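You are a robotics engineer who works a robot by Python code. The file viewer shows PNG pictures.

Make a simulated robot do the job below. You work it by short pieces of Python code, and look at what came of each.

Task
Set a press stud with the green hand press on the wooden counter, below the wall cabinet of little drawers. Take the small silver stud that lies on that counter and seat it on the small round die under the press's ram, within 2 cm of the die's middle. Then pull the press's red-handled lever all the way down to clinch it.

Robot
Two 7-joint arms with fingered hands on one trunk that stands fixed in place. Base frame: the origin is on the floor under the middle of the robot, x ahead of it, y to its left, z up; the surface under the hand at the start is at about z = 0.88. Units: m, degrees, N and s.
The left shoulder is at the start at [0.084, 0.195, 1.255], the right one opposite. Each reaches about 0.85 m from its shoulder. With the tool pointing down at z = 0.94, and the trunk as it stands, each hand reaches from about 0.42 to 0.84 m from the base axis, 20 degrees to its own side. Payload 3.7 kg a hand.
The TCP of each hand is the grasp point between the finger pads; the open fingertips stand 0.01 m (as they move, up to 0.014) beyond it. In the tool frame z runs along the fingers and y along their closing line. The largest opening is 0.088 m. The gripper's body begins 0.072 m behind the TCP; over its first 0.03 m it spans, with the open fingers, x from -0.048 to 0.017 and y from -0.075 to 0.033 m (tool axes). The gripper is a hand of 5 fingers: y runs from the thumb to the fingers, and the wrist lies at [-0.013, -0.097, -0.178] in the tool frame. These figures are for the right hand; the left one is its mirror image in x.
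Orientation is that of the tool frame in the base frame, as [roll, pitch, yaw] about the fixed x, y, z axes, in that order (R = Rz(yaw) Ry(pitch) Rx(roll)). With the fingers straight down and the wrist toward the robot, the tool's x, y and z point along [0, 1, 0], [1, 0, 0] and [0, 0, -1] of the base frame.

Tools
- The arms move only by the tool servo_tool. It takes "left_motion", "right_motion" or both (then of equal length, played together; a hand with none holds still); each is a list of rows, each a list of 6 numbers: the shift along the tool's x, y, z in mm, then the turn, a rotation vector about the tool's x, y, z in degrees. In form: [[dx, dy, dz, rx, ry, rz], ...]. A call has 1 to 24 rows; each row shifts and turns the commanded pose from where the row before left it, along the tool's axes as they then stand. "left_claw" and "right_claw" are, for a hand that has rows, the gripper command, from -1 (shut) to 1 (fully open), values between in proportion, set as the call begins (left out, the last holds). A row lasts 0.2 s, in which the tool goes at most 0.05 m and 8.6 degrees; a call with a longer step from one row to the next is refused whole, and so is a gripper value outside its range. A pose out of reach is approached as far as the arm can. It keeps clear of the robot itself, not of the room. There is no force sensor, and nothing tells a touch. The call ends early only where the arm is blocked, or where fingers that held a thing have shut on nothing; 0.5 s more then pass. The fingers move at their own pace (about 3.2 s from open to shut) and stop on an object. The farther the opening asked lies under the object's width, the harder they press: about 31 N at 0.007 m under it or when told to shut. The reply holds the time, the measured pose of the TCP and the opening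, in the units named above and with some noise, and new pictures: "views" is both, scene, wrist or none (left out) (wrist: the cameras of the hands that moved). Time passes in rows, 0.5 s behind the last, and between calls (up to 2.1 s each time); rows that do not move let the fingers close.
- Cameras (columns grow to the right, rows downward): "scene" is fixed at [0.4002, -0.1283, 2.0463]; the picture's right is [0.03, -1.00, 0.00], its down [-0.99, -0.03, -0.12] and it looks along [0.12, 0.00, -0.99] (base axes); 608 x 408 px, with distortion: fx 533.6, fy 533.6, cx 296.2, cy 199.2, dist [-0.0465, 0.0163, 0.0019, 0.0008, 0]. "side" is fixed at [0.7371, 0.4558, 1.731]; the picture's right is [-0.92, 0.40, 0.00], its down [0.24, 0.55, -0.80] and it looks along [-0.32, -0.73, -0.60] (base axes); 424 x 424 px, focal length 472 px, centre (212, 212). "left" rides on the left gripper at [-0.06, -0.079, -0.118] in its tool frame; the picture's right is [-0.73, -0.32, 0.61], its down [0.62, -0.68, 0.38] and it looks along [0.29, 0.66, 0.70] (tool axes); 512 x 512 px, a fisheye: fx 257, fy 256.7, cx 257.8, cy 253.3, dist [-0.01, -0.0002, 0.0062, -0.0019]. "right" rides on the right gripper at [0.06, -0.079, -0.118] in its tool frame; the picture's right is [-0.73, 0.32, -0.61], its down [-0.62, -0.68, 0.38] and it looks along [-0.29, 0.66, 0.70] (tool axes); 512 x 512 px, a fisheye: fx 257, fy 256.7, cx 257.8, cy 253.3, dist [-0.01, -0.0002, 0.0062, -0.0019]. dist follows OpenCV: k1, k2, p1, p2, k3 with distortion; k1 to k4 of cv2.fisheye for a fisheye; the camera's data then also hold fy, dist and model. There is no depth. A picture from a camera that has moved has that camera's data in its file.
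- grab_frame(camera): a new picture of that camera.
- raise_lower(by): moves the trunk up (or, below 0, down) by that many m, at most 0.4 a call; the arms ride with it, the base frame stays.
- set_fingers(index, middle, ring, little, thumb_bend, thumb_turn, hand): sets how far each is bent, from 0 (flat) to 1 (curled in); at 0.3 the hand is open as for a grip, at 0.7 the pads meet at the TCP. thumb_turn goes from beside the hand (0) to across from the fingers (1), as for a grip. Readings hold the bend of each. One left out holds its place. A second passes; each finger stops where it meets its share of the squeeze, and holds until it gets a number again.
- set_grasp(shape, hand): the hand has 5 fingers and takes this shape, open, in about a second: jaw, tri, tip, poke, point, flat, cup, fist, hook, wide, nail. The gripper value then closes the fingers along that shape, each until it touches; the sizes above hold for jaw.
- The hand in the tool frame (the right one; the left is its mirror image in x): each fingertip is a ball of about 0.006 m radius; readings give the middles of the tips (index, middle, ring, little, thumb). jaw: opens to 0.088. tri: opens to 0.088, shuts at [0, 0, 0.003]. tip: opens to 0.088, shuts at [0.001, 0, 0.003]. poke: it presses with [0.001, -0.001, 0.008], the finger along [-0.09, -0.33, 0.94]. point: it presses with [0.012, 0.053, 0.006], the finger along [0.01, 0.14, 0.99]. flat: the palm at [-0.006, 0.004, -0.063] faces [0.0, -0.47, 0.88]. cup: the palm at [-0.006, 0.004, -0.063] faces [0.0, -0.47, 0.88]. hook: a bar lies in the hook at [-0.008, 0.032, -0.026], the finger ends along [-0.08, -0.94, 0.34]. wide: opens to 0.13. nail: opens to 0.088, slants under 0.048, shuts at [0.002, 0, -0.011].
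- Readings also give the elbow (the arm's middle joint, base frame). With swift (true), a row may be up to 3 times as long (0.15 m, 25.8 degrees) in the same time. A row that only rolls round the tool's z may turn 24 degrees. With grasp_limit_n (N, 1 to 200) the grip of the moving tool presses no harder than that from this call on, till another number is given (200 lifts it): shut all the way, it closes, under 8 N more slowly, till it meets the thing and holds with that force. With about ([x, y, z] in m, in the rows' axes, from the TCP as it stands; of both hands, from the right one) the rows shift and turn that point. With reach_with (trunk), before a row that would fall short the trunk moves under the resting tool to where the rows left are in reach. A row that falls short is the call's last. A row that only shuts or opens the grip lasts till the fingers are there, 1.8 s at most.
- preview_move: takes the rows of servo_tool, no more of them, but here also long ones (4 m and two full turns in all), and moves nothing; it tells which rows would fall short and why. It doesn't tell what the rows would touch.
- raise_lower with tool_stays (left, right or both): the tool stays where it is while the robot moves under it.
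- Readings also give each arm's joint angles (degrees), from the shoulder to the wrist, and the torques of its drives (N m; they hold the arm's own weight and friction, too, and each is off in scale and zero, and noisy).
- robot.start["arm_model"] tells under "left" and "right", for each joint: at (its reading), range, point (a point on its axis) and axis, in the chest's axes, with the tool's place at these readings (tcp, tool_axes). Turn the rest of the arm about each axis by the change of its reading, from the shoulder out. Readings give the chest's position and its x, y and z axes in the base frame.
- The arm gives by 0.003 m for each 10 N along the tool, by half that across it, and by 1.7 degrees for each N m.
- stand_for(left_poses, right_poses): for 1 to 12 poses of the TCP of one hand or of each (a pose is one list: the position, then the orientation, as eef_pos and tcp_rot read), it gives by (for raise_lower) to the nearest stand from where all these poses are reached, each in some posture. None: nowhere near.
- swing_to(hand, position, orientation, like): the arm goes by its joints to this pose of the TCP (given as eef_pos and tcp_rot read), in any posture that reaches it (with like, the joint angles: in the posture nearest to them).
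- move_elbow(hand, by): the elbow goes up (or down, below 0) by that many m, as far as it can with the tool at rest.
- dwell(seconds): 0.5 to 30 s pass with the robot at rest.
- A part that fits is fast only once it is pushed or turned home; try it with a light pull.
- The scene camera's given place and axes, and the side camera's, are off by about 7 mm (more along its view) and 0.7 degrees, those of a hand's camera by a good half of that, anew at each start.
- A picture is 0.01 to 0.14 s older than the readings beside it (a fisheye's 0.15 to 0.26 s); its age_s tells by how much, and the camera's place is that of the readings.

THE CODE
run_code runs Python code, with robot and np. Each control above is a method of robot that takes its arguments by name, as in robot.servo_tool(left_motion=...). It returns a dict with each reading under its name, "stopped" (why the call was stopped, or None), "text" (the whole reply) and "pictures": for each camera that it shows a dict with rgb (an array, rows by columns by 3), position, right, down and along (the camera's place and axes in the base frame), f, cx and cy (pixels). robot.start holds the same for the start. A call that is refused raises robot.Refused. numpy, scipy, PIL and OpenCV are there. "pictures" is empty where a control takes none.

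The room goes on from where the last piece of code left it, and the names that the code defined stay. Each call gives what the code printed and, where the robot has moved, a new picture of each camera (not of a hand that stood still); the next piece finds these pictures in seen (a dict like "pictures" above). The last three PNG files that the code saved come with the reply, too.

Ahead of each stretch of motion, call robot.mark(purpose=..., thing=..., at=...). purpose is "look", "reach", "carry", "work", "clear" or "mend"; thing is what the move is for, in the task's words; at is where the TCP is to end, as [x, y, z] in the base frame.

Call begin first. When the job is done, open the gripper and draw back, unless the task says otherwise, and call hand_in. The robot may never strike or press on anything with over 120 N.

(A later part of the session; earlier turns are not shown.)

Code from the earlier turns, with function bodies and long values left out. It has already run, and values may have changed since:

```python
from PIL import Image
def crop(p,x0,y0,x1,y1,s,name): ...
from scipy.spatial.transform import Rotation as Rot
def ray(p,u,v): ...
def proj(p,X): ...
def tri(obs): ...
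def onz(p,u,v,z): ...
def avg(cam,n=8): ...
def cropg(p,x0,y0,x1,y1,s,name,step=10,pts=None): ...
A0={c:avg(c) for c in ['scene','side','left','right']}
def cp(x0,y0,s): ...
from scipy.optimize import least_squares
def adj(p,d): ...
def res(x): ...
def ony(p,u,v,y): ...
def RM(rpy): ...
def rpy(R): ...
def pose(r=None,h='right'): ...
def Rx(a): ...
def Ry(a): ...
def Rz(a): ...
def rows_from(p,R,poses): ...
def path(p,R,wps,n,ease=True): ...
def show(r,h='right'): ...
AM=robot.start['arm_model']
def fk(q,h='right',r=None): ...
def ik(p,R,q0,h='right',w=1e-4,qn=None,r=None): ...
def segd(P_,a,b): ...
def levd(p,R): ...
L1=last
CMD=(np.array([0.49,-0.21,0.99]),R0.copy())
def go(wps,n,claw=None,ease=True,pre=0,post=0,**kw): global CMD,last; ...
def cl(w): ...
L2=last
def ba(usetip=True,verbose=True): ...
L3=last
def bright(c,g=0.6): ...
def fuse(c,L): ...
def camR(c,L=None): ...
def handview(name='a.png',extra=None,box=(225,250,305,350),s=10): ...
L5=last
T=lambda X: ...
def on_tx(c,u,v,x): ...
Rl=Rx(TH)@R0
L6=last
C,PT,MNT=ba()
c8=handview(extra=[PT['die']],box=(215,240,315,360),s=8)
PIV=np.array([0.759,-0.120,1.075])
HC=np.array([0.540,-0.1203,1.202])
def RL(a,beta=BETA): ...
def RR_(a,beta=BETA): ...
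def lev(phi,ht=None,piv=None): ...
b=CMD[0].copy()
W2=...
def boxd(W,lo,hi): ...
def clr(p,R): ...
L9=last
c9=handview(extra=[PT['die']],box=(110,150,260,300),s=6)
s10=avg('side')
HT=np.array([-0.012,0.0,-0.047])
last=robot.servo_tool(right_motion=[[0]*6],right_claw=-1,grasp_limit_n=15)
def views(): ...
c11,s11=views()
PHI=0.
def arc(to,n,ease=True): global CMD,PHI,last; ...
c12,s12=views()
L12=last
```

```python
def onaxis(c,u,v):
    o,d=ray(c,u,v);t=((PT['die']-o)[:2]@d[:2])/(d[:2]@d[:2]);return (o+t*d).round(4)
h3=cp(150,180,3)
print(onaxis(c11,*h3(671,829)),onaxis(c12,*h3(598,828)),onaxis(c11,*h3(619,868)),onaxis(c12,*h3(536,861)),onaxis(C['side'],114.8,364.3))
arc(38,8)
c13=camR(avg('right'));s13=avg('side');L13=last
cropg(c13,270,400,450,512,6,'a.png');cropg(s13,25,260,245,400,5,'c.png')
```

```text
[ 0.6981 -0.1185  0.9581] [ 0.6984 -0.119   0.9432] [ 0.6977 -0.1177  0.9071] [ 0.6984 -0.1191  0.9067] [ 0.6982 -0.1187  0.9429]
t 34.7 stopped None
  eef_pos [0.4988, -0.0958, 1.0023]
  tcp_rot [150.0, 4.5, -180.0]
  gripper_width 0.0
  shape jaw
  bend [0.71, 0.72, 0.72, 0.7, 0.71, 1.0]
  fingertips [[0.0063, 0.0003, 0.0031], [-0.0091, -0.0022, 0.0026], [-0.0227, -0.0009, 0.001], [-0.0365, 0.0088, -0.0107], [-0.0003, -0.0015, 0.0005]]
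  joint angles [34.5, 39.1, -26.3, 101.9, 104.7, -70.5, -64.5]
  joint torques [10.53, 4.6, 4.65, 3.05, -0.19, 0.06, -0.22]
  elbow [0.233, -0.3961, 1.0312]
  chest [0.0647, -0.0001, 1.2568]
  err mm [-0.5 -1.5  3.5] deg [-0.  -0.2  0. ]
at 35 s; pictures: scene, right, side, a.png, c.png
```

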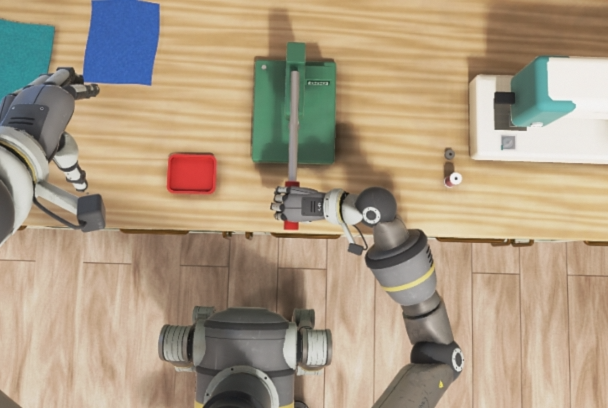

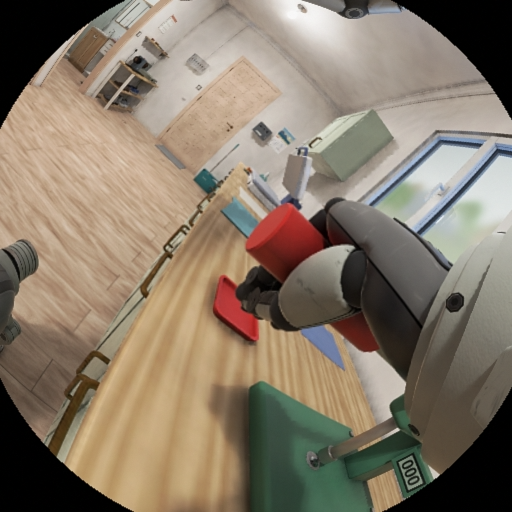

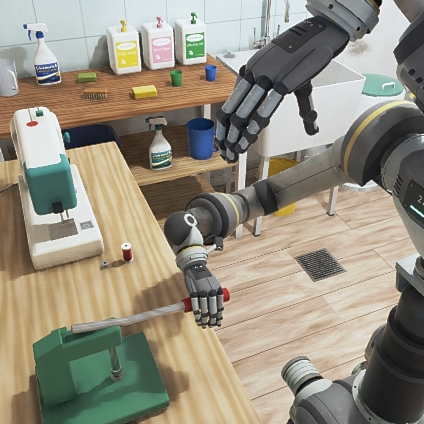

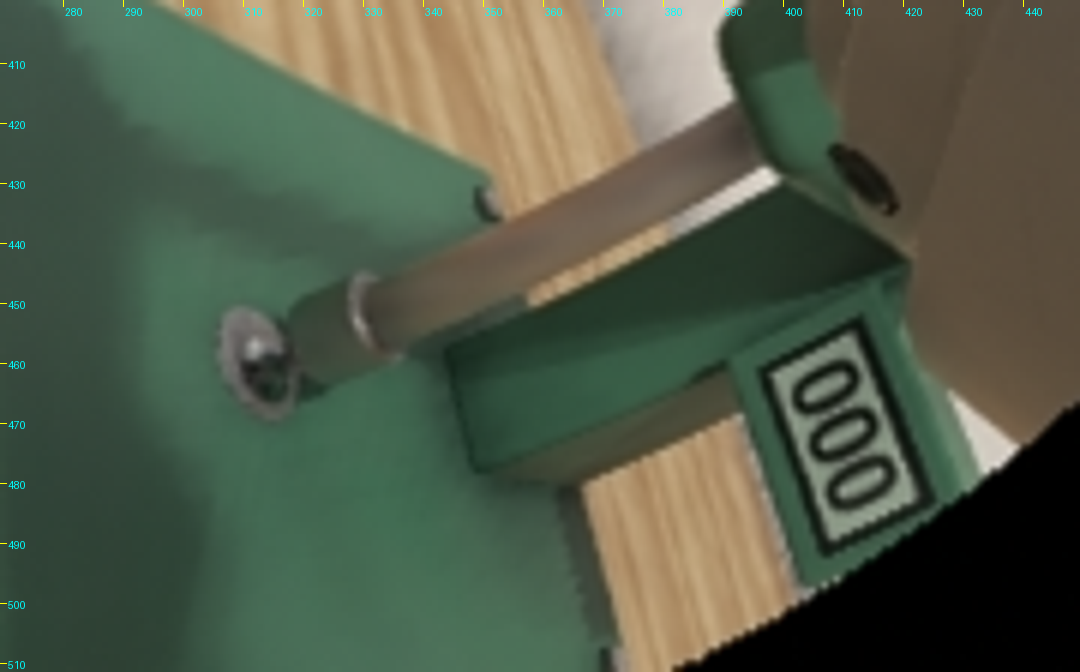

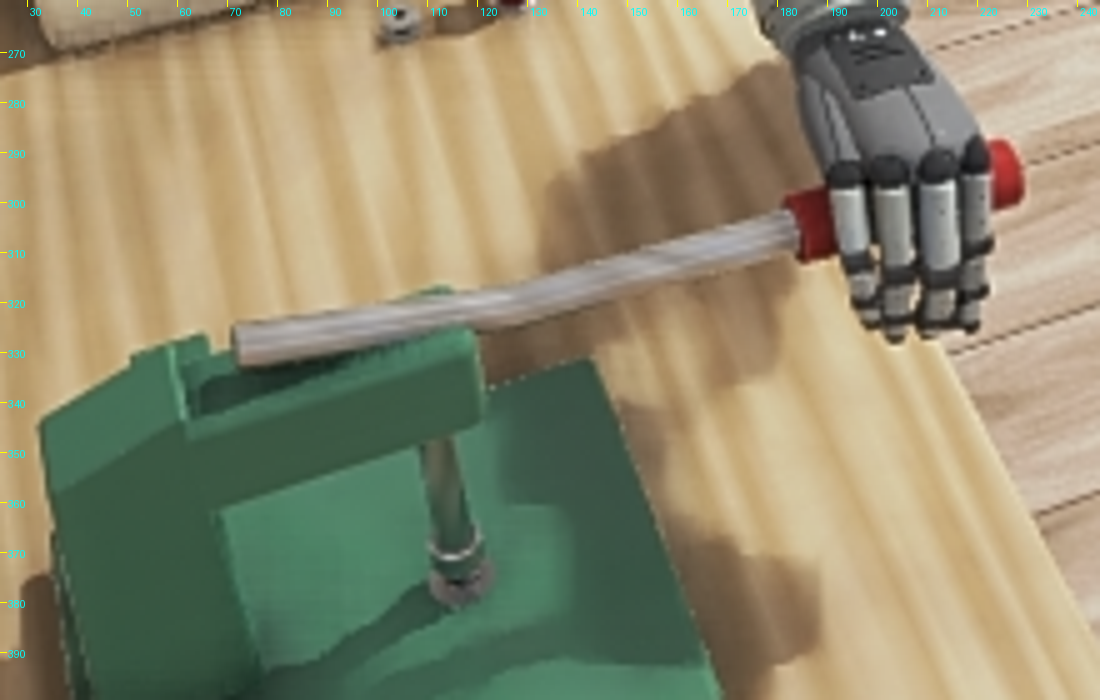

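```python
h6=cp(270,400,6);print(onaxis(c13,*h6(378,315)))
robot.mark(purpose="work",thing="press's red-handled lever",at=[float(x) for x in lev(48)[0]])
arc(46,5)
c14=camR(avg('right'));s14=avg('side');L14=last
cropg(c14,270,400,450,512,6,'a.png');cropg(s14,25,260,245,400,5,'c.png')
```

```text
[ 0.6989 -0.1204  0.9346]
t 36.0 stopped None
  eef_pos [0.5111, -0.0926, 0.9683]
  tcp_rot [150.0, 12.6, 179.9]
  gripper_width 0.0
  shape jaw
  bend [0.71, 0.72, 0.72, 0.7, 0.71, 1.0]
  fingertips [[0.0052, 0.0015, 0.0033], [-0.0091, -0.0022, 0.0026], [-0.0227, -0.0009, 0.001], [-0.0365, 0.0088, -0.0107], [-0.0015, -0.0013, 0.0009]]
  joint angles [31.1, 37.1, -25.8, 99.2, 102.0, -67.4, -76.1]
  joint torques [9.44, 5.65, 4.24, 2.14, -0.9, 0.27, -0.11]
  elbow [0.2244, -0.386, 1.0183]
  chest [0.0634, 0.0013, 1.2565]
  err mm [-1.4  1.7  4.9] deg [-0.  -0.3 -0.1]
at 36 s; pictures: scene, right, side, a.png, c.png
```

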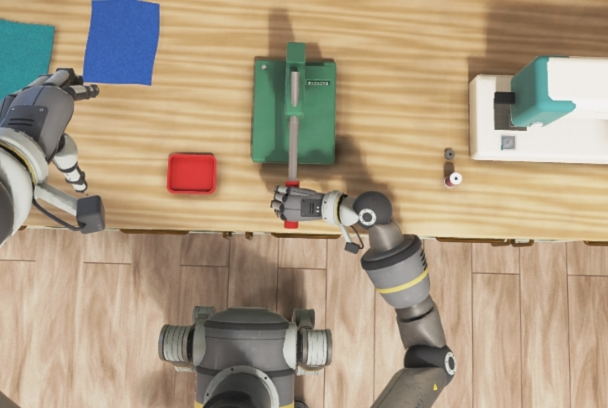

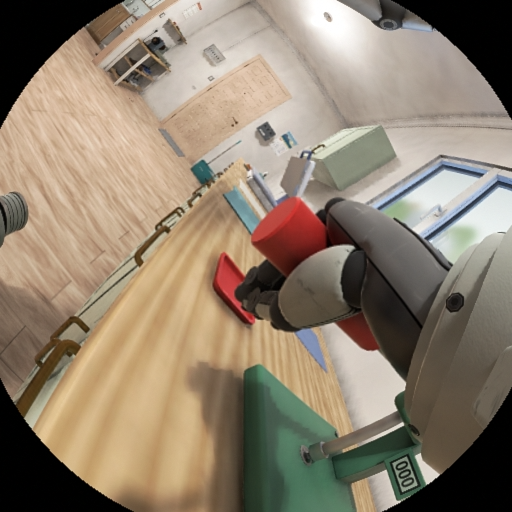

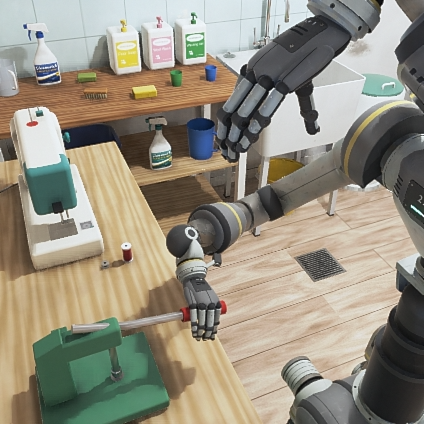

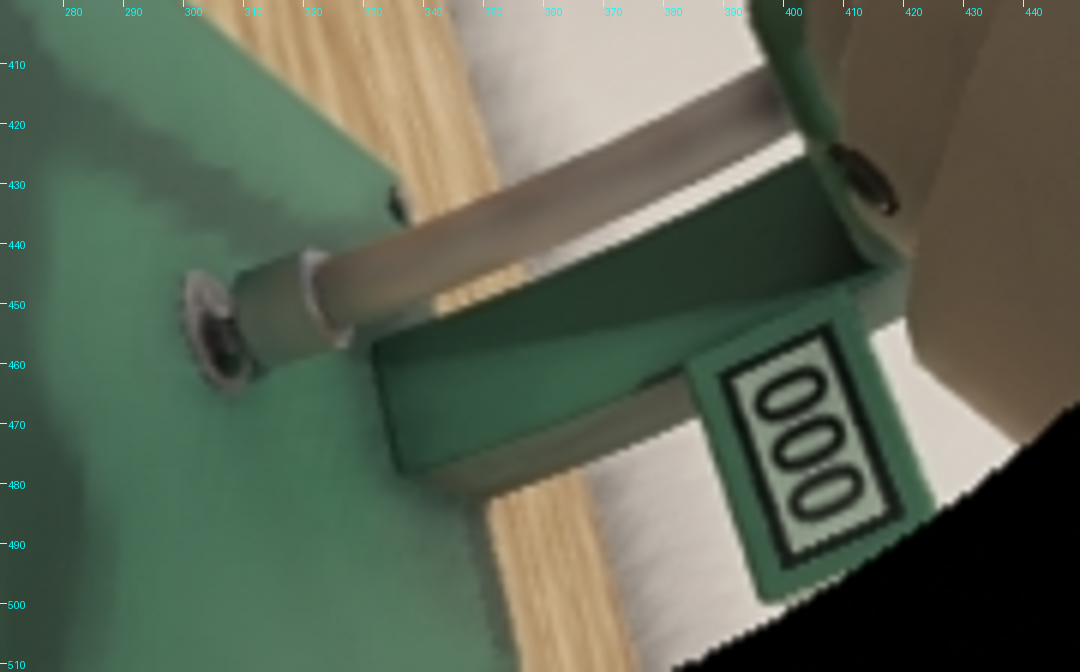

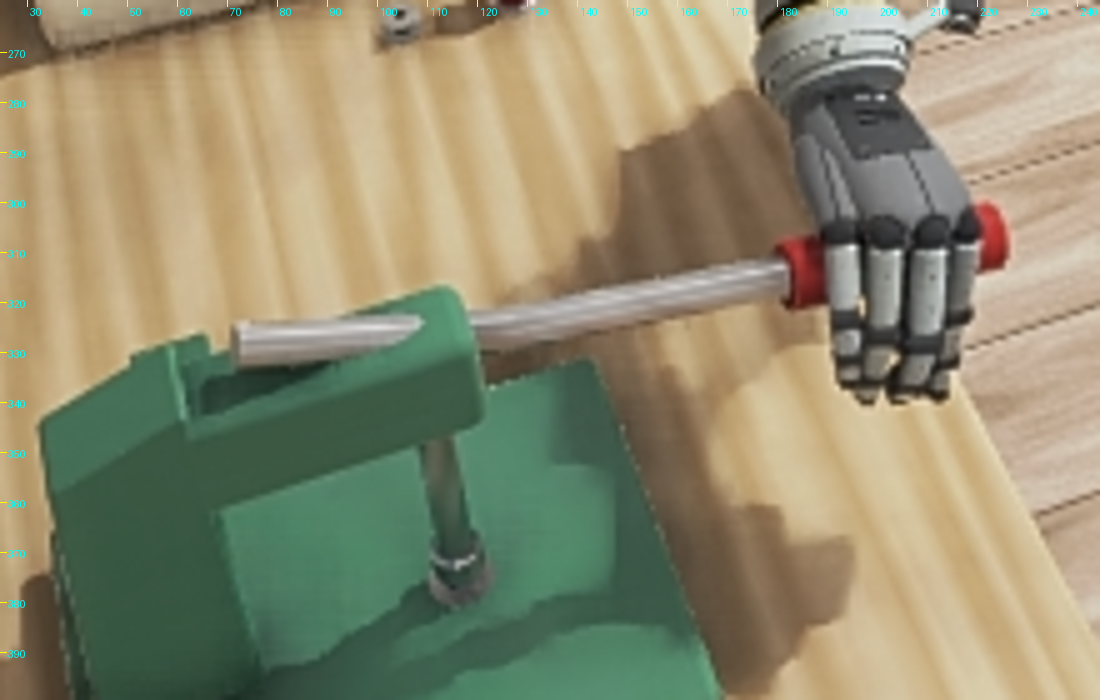

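```python
print(onaxis(c14,*h6(327,298)),onaxis(c14,*h6(248,326)),onaxis(c14,*h6(216,331)))
def frames(q,r):
    m=AM['right'];R=np.eye(3);t=np.zeros(3);out=[];Cc=np.array(r['chest axes']).T;c=np.array(r['chest position'])
    for i in range(7):
        a=np.array(m['axis'][i]);a/=np.linalg.norm(a);P_=np.array(m['point'][i]);out.append((c+Cc@(R@P_+t),Cc@R@a))
        Ri=Rot.from_rotvec(a*np.radians(q[i]-m['at'][i])).as_matrix();t=R@(P_-Ri@P_)+t;R=R@Ri
    return out
def greg(r):
    F=frames(r['right_joint angles'],r);p,R=pose(r);Z=np.array([0,0,9.81]);cols=[]
    for X,n in [(F[3][0],3),(F[5][0],5),(p+R@np.array([-.013,-.04,-.1]),7)]:
        cols.append([F[i][1]@np.cross(X-F[i][0],Z) if i<n else 0 for i in range(7)])
    return np.array(cols).T
free=[robot.start,L1,L2,L3,L5,L6,L9]
G=np.vstack([greg(r) for r in free]);tq=np.concatenate([r['right_joint torques'] for r in free]);mass=np.linalg.lstsq(G,tq,rcond=None)[0];print(mass,np.std(G@mass-tq))
def force(r):
    F=frames(r['right_joint angles'],r);p,R=pose(r);X=p+R@HT
    J=np.array([np.cross(a,X-o) for o,a in F]);return np.linalg.lstsq(J,np.array(r['right_joint torques'])-greg(r)@mass,rcond=None)[0].round(1)
for r in(L12,L13,L14):print(force(r))
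arc(51,4)
c15=camR(avg('right'));s15=avg('side');L15=last;print(force(last))
cropg(c15,270,400,450,512,6,'a.png');cropg(s15,25,260,245,400,5,'c.png')
```

```text
[ 0.6982 -0.1187  0.927 ] [ 0.6983 -0.119   0.9118] [ 0.698  -0.1181  0.9059]
[2.63841376 1.35046092 0.85770768] 0.29044342251937016
[-1.4  1.2 -4. ]
[ 2.2  2.2 -6.1]
[ 3.7  0.3 -9. ]
t 37.3 stopped None
  eef_pos [0.5193, -0.0942, 0.9624]
  tcp_rot [150.7, 17.4, 179.6]
  gripper_width 0.0
  shape jaw
  bend [0.68, 0.72, 0.72, 0.7, 0.72, 1.0]
  fingertips [[0.0031, 0.0039, 0.004], [-0.0095, -0.0008, 0.0031], [-0.0227, -0.0009, 0.001], [-0.0365, 0.0088, -0.0107], [-0.0011, -0.0006, 0.0008]]
  joint angles [30.3, 36.6, -25.5, 98.8, 100.2, -65.6, -80.5]
  joint torques [-1.99, 8.67, -2.47, -7.07, -5.32, -0.56, -0.86]
  elbow [0.2209, -0.3834, 1.0178]
  chest [0.0615, 0.0002, 1.2578]
  err mm [-3.8  0.1 20.1] deg [-0.67 -0.1  -0.61]
[ 11.   -1.3 -39. ]
at 37 s; pictures: scene, right, side, a.png, c.png
```

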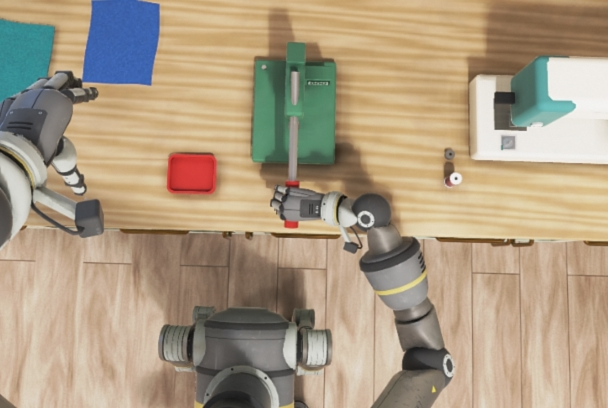

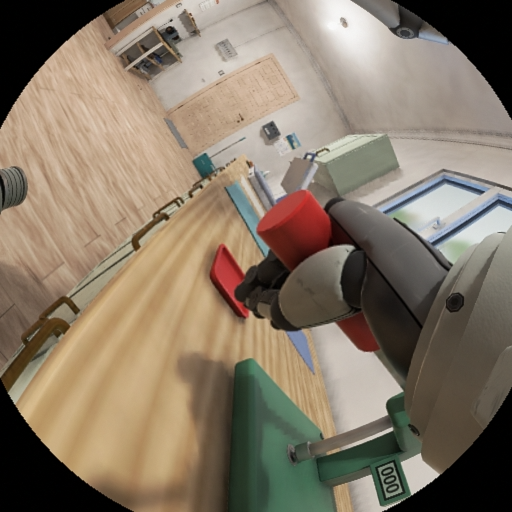

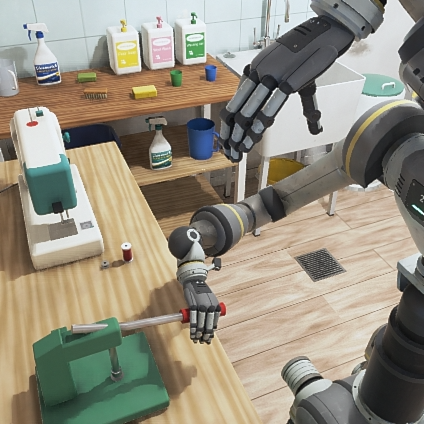

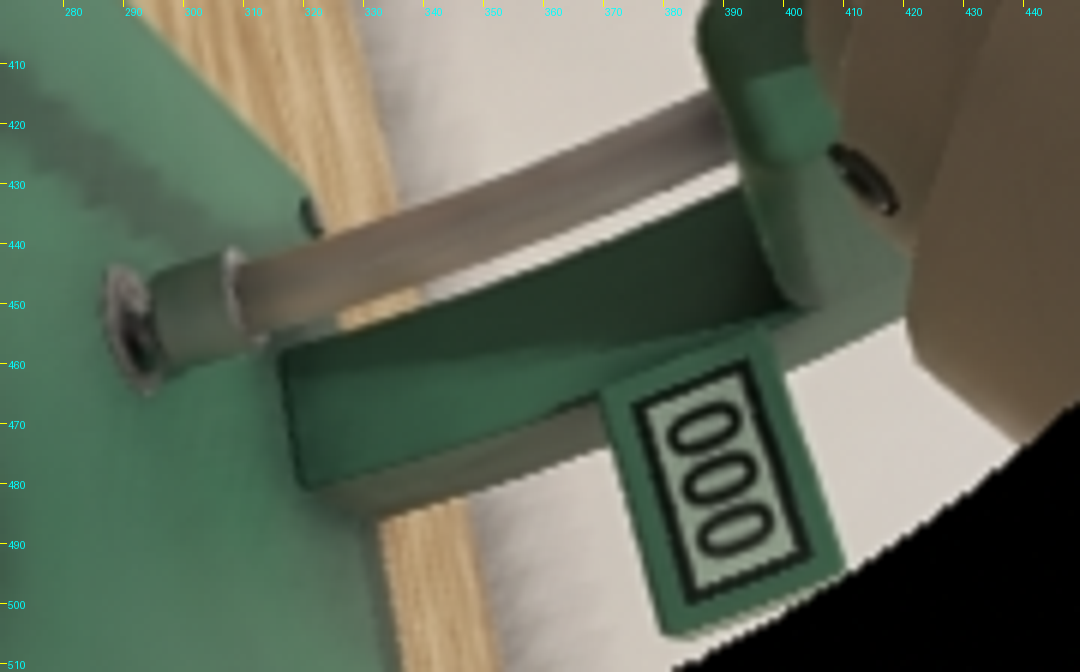

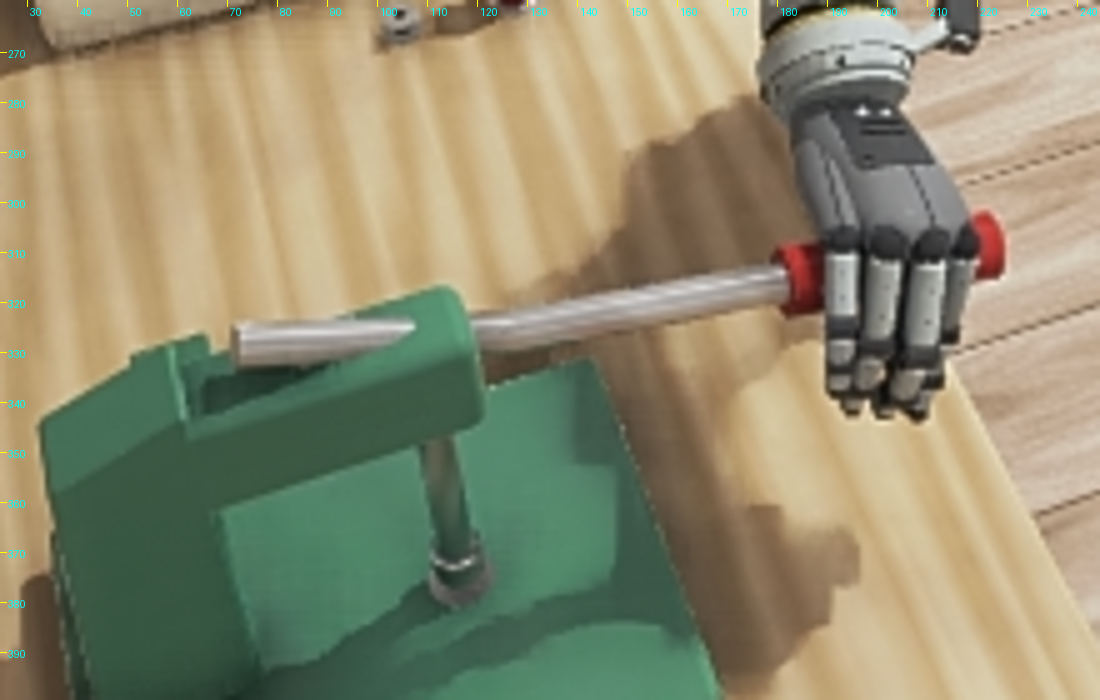

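```python
c16=camR(avg('right'));s16=avg('side')
cropg(bright(c16),280,430,330,475,20,'a.png',5);cropg(c16,270,400,450,512,5,'b.png')
def levang(s):
    im=s['rgb'].astype(float);m=(im[...,0]>1.9*im[...,1])&(im[...,0]>70);m[:200]=0;m[:,:150]=0;m[:,250:]=0
    return m
def rodang(s,cols):
    out=[]
    im=s['rgb'].astype(float)
    for u in cols:
        col=im[250:345,u];w=np.clip((col[:,2]/col[:,0]-0.8)/0.12,0,1)*(col[:,1]<1.1*col[:,0]);
        v=250+(w*np.arange(95)).sum()/w.sum();X=ony(C['side'],u,v,-0.1198);out.append(X[[0,2]])
    return np.array(out)
for n,s,cols in[('0',A0['side'],range(140,160)),('22',s12,range(150,176)),('38',s13,range(150,176)),('46',s14,range(150,176)),('51',s15,range(150,176)),('51b',s16,range(150,176))]:
    o=rodang(s,cols)-PIV[[0,2]];print(n,np.degrees(np.arctan2(o[:,1],-o[:,0])).mean().round(2),np.hypot(*o.T).mean().round(3))
print(onaxis(c15,*h6(247,297)),onaxis(c15,*h6(160,328)),onaxis(c15,*h6(134,329)))
cropg(bright(c14),293,430,343,475,20,'c.png',5)
```

```text
0 27.82 0.166
22 10.24 0.171
38 -2.36 0.166
46 -7.48 0.167
51 -8.13 0.168
51b -8.03 0.168
[ 0.6989 -0.1205  0.9262] [ 0.6994 -0.1218  0.9098] [ 0.6991 -0.1208  0.9052]
at 37 s; pictures: a.png, b.png, c.png
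```

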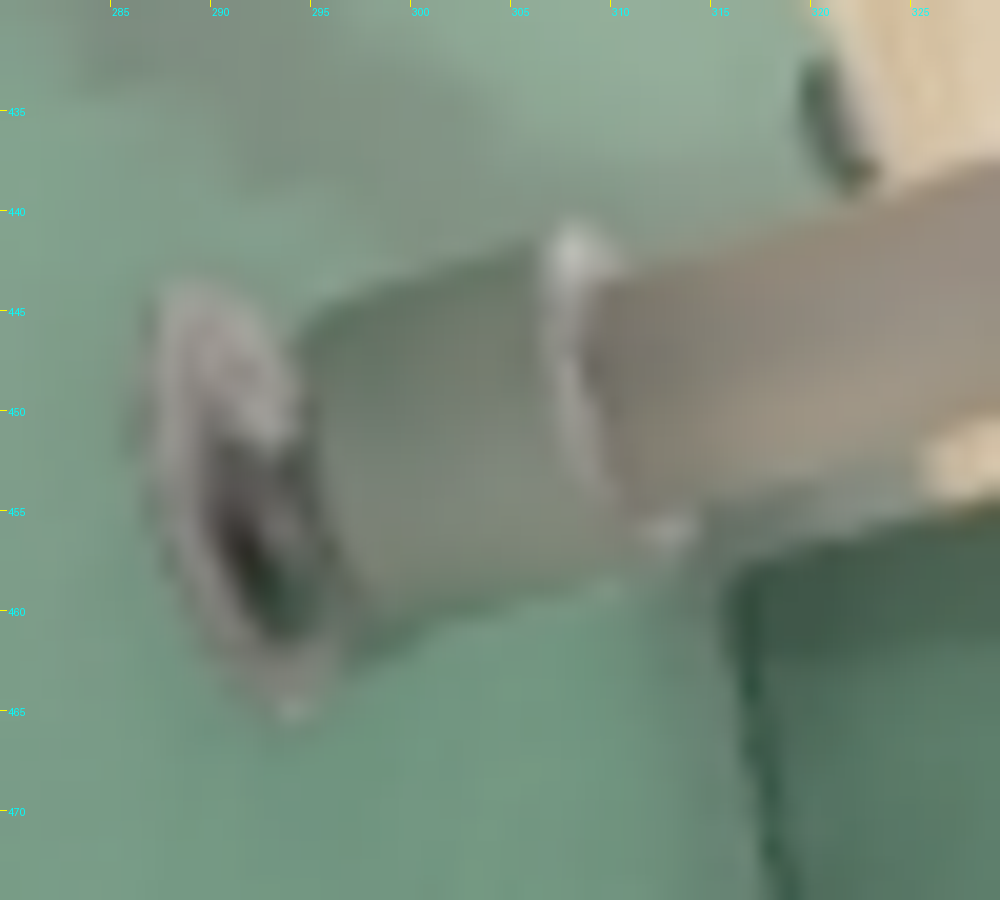

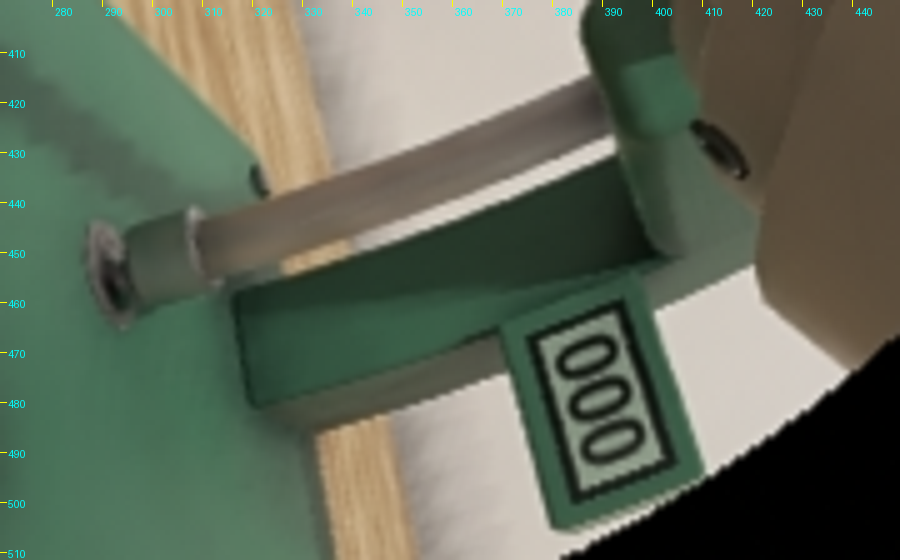

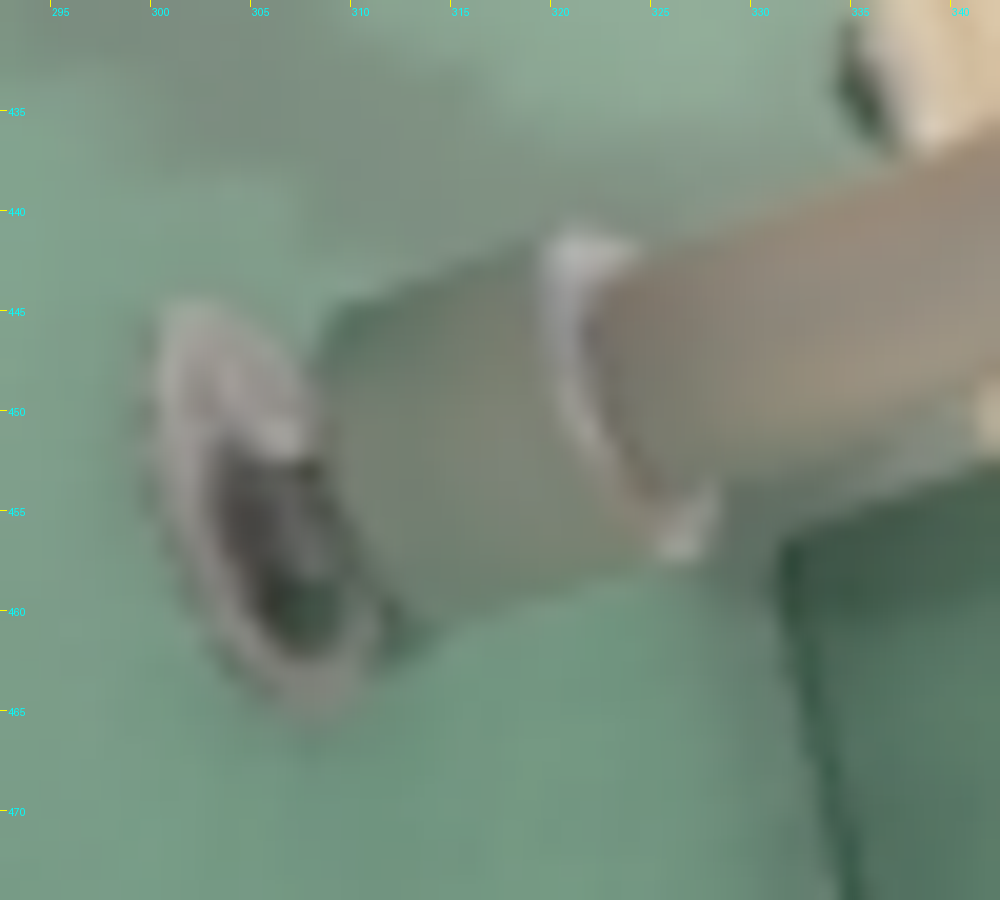

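```python
tang=lev(46.5)[0]-lev(45.5)[0];tang/=np.linalg.norm(tang)
go([(CMD[0]+0.010*tang,CMD[1])],3,ease=False)
print(force(last));L17=last
c17=camR(avg('right'));s17=avg('side')
cropg(c17,270,400,450,512,6,'a.png');cropg(s17,25,260,245,400,5,'c.png')
def rodang2(s,cols,v0,v1):
    out=[];im=s['rgb'].astype(float)
    for u in cols:
        col=im[v0:v1,u];w=np.clip((col[:,2]/col[:,0]-0.85)/0.1,0,1)*(col[:,1]<1.1*col[:,0])
        v=v0+(w*np.arange(v1-v0)).sum()/w.sum();out.append(ony(C['side'],u,v,-0.1198)[[0,2]])
    o=np.array(out)-PIV[[0,2]];return np.degrees(np.arctan2(o[:,1],-o[:,0])).mean().round(2),np.hypot(*o.T).mean().round(3)
print(rodang2(A0['side'],range(140,160),255,300),[rodang2(s,range(150,174),305,335) for s in(s14,s15,s17)])
```

```text
t 38.3 stopped None
  eef_pos [0.5193, -0.0943, 0.9607]
  tcp_rot [150.9, 17.9, 179.5]
  gripper_width 0.0
  shape jaw
  bend [0.69, 0.72, 0.72, 0.7, 0.72, 1.0]
  fingertips [[0.0039, 0.0035, 0.0038], [-0.0086, 0.0006, 0.0034], [-0.0227, -0.0009, 0.001], [-0.0365, 0.0088, -0.0107], [-0.0012, 0.0001, 0.0]]
  joint angles [30.5, 36.3, -25.7, 98.2, 99.9, -65.5, -81.0]
  joint torques [-5.26, 9.23, -4.85, -12.08, -7.59, -0.22, -1.05]
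  elbow [0.2238, -0.3842, 1.0141]
  chest [0.0591, 0.0006, 1.2583]
  err mm [-8.   0.  27.5] deg [-0.86 -0.6  -0.77]
[ 21.2   0.4 -52.8]
(np.float64(28.1), np.float64(0.167)) [(np.float64(-14.27), np.float64(0.166)), (np.float64(-15.31), np.float64(0.167)), (np.float64(-15.48), np.float64(0.167))]
at 38 s; pictures: scene, side, a.png, c.png
```

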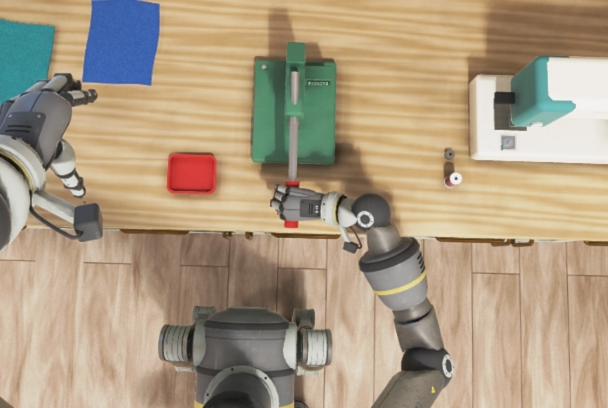

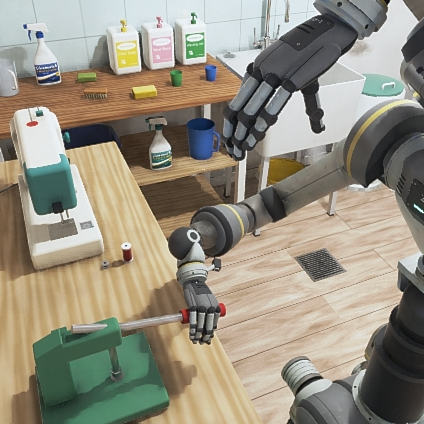

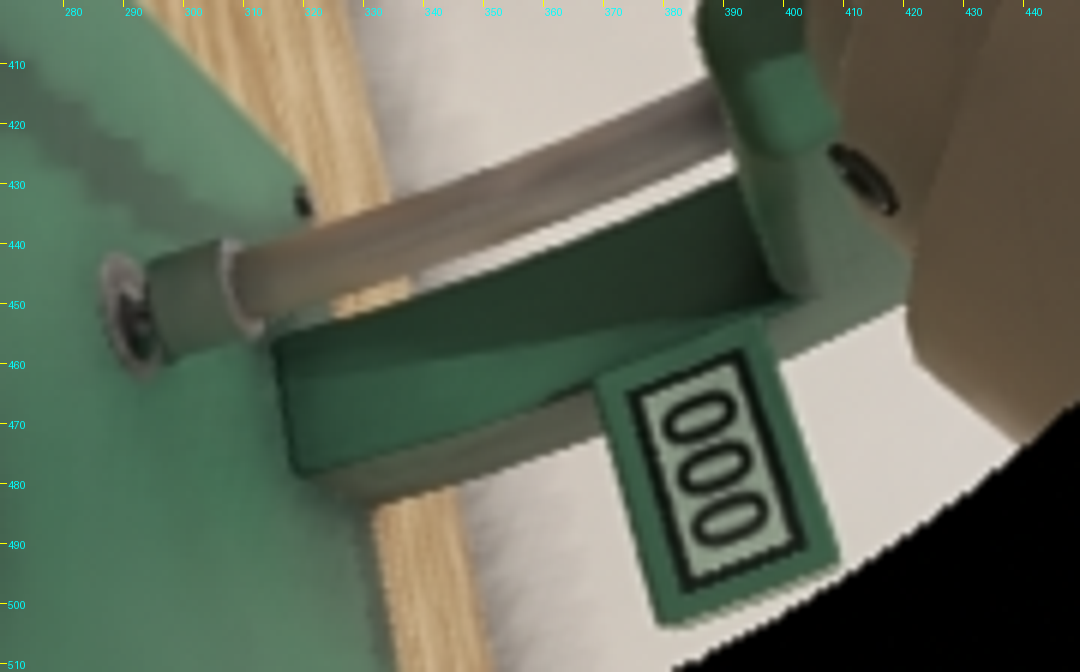

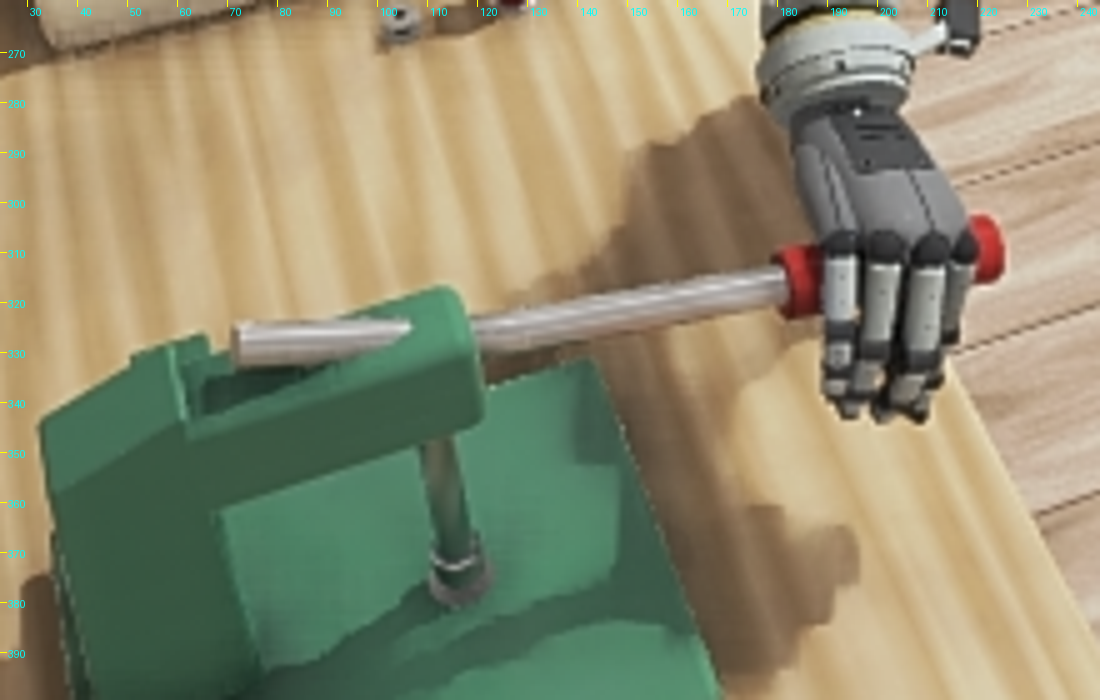

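```python
sc_before=avg('scene',4)
robot.mark(purpose="work",thing="press's red-handled lever",at=[float(x) for x in lev(0)[0]])
PHI=52.5
arc(0.5,14)
print(force(last))
c18=camR(avg('right'));s18=avg('side');sc18=avg('scene');l18=avg('left')
cropg(c18,290,390,470,512,6,'a.png')
ims=[Image.fromarray(q['rgb'][74:92,300:336]).resize((720,360),Image.BICUBIC) for q in(A0['scene'],sc_before,sc18)]
W=Image.new('RGB',(720,1080));[W.paste(m,(0,360*i)) for i,m in enumerate(ims)];W.save('b.png')
cropg(l18,390,195,450,275,12,'c.png')
```

```text
t 41.6 stopped None
  eef_pos [0.5054, -0.093, 1.1697]
  tcp_rot [149.9, -32.9, -179.8]
  gripper_width 0.0
  shape jaw
  bend [0.7, 0.72, 0.72, 0.7, 0.73, 1.0]
  fingertips [[0.0057, 0.0017, 0.0028], [-0.0093, -0.0008, 0.0033], [-0.0227, -0.0009, 0.001], [-0.0365, 0.0088, -0.0107], [-0.0012, 0.0001, 0.0]]
  joint angles [59.6, 35.4, -30.2, 90.3, 120.9, -87.1, -20.6]
  joint torques [19.32, 2.18, 8.92, 3.0, 1.35, 1.25, 0.2]
  elbow [0.3237, -0.3783, 1.1061]
  chest [0.0643, -0.0009, 1.2574]
  err mm [-1.2  1.3 -2.9] deg [ 0.08 -0.3   0.15]
[4.4 1.4 6.5]
at 42 s; pictures: scene, right, left, side, a.png, b.png, c.png
```

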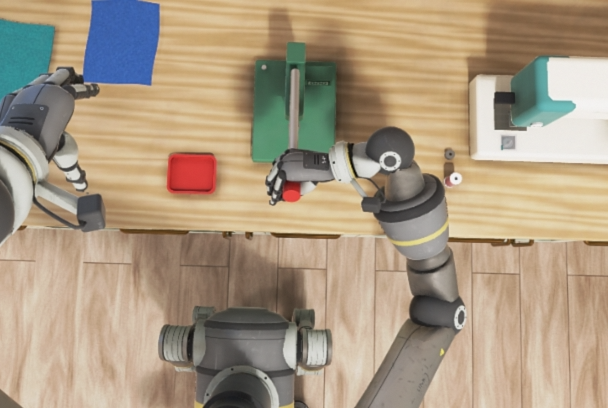

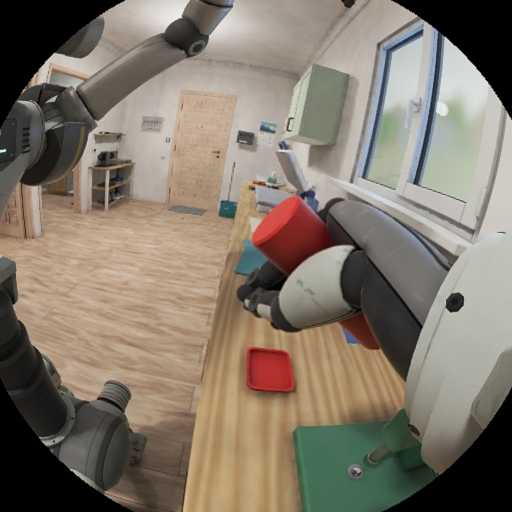

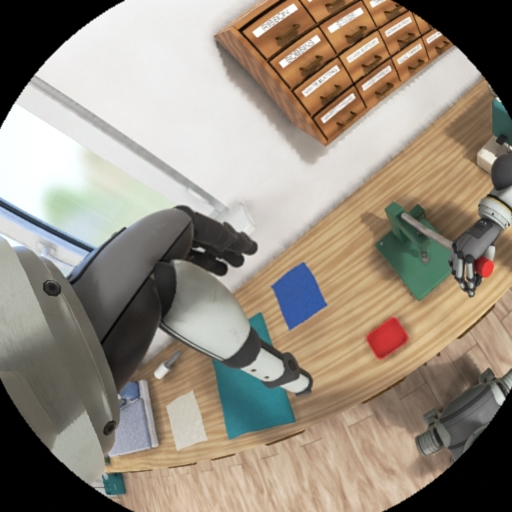

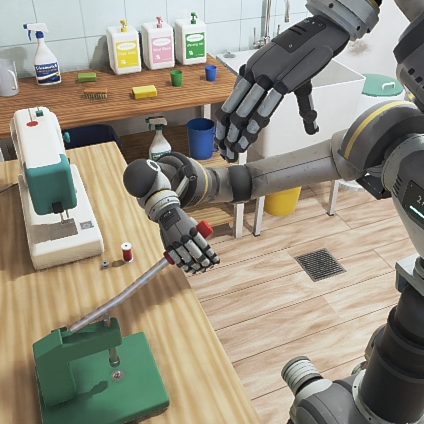

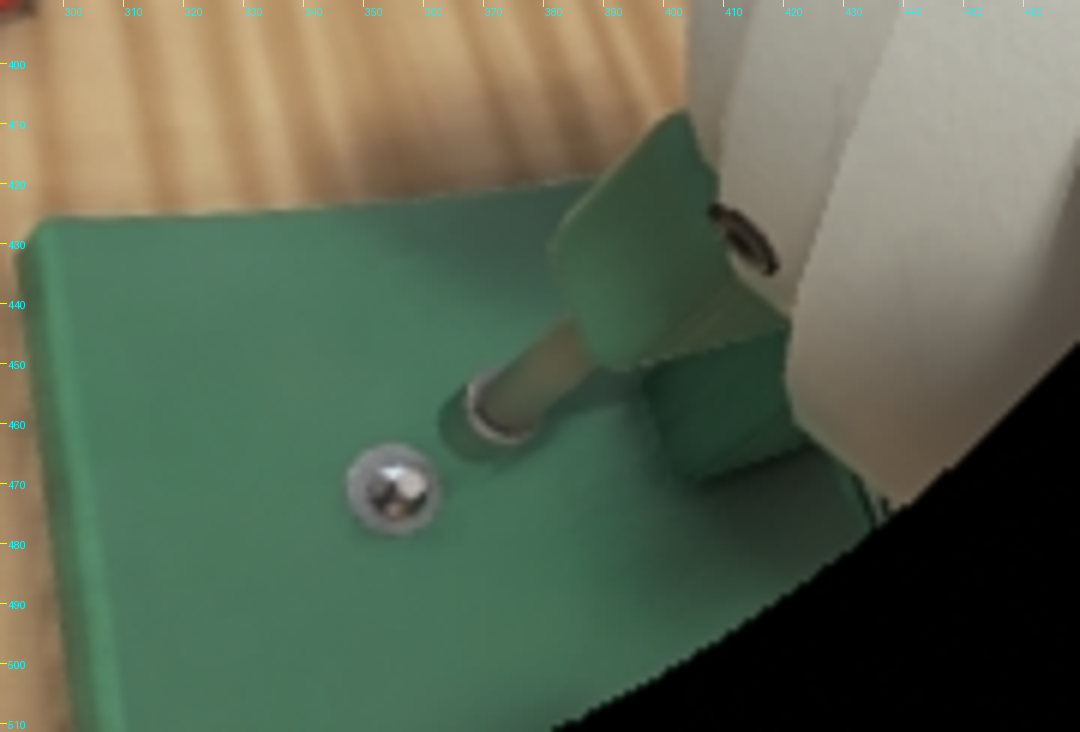

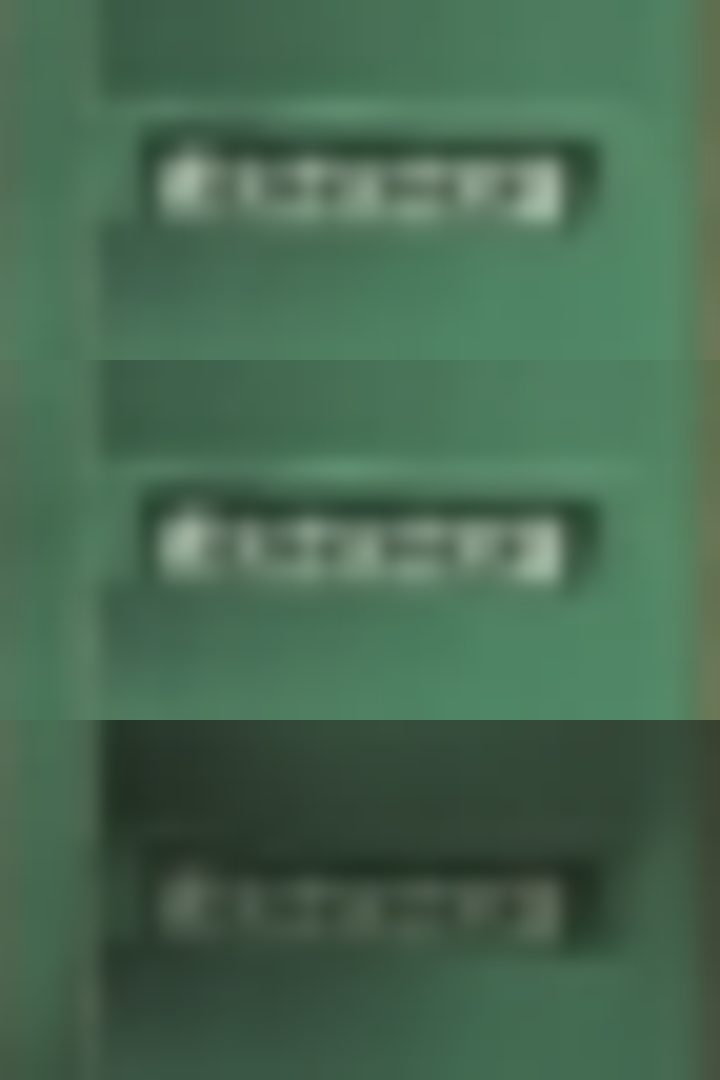

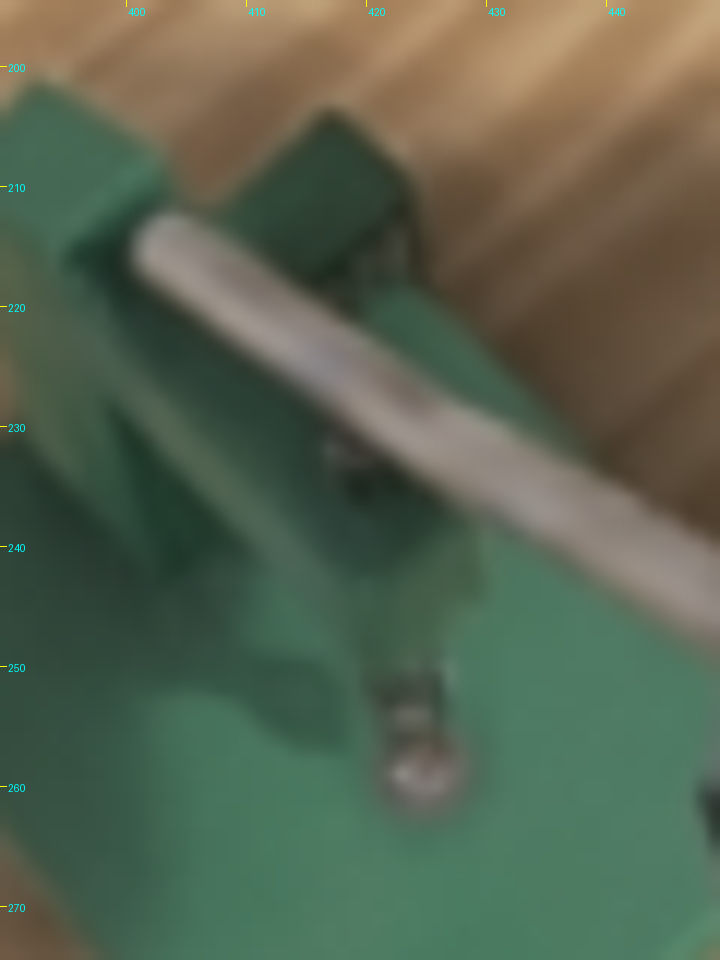

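```python
def circ(cx,cy,z,r,n=60):
    a=np.linspace(0,2*np.pi,n,endpoint=False);return np.c_[cx+r*np.cos(a),cy+r*np.sin(a),np.full(n,z)]
D=PT['die']
def align(c,uv):
    o,d=ray(c,*uv);q=dict(c);X=o+d*((D-o)@d);q['position']=c['position']+(D-X);return q
def fitc(c,pts,x0,free):
    def f(x):
        v=np.array(x0,float);v[free]=x;P_=proj(c,circ(*v,720));return [np.linalg.norm(P_-q,axis=1).min() for q in pts]
    s=least_squares(f,np.array(x0)[free],x_scale=1e-3,diff_step=1e-4);v=np.array(x0,float);v[free]=s.x;return v,np.round(s.fun,2)
k9=cp(110,150,6)
a9=align(c9,k9(461,746))
print('die',fitc(a9,[k9(*q) for q in[(359,745),(564,750),(460,662),(464,836)]],[*D,.013],[3]))
print('ram bottom',fitc(a9,[k9(*q) for q in[(372,535),(558,535),(465,603),(400,583),(530,585)]],[D[0],D[1],.946,.011],[2,3]))
print('ram ringtop',fitc(a9,[k9(*q) for q in[(371,445),(569,445),(465,520),(400,497),(535,500)]],[D[0],D[1],.958,.011],[2,3]))
a8=align(c8,(255.2,301.3));k18=cp(290,390,6);a18=align(c18,k18(393,489))
k8=cp(215,240,8)
print('stud top',tri([(a9,*k9(474,714)),(a8,*k8(379,454)),(a18,*k18(410,485))])[0]-D,'stud mid',tri([(a9,*k9(471,746)),(a8,*k8(348,497)),(a18,*k18(397,492))])[0]-D)
k16=cp(280,430,20);a16=align(c16,k16(243,503))
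v1,e1=fitc(a16,[k16(*q) for q in[(300,345),(312,450),(335,545),(375,615)]],[D[0],D[1],.914,.011],[2]);print('bottom at end',v1[2]-D[2],e1)
v2,e2=fitc(a16,[k16(*q) for q in[(545,260),(545,350),(580,450),(640,535)]],[D[0],D[1],.926,.011],[2]);print('ring at end',v2[2]-D[2],e2)
cropg(bright(a16),280,430,330,475,20,'a.png',5,pts=proj(a16,np.vstack([circ(*D,.013),circ(*v1),circ(*v2)])))
print(D)
a=A0['scene']['rgb'][81:85,306:329].astype(float).mean((0,2));b_=sc18['rgb'][81:85,306:329].astype(float).mean((0,2));print((a/a.mean()).round(2),(b_/b_.mean()).round(2))
ims=[Image.fromarray(bright(q)['rgb'][v-12:v+12,u-12:u+12]).resize((480,480),Image.BICUBIC) for q,u,v in((c11,356,469),(c18,355,471))]
W=Image.new('RGB',(960,480));[W.paste(m,(480*i,0)) for i,m in enumerate(ims)];W.save('b.png')
print(rodang2(s18,range(140,160),255,300))
```

```text
die (array([ 0.69820907, -0.11868527,  0.90619595,  0.01314735]), array([0.14, 0.02, 0.1 , 0.04]))
ram bottom (array([ 0.69820907, -0.11868527,  0.94695669,  0.00994714]), array([0.1 , 0.11, 0.11, 0.05, 0.06]))
ram ringtop (array([ 0.69820907, -0.11868527,  0.95978707,  0.00994885]), array([0.14, 0.23, 0.24, 0.13, 0.17]))
stud top [-0.00051444 -0.00216257  0.00886189] stud mid [-0.00024065 -0.00154409  0.00152944]
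bottom at end 0.007977107785268722 [0.05 0.16 0.1  0.01]
ring at end 0.021458960808697913 [0.3  0.52 0.05 0.88]
[ 0.69820907 -0.11868527  0.90619595]
[0.85 0.65 1.09 1.31 1.03 0.85 1.01 0.87 0.92 1.11 0.93 1.   1.07 0.9
 1.02 1.06 0.94 1.1  1.03 0.96 1.23 1.31 0.72] [0.9  0.77 1.08 1.24 1.04 0.92 1.02 0.92 0.95 1.07 0.95 1.   1.06 0.94
 1.01 1.03 0.94 1.06 1.01 0.97 1.17 1.21 0.73]
(np.float64(28.07), np.float64(0.167))
at 42 s; pictures: a.png, b.png
```

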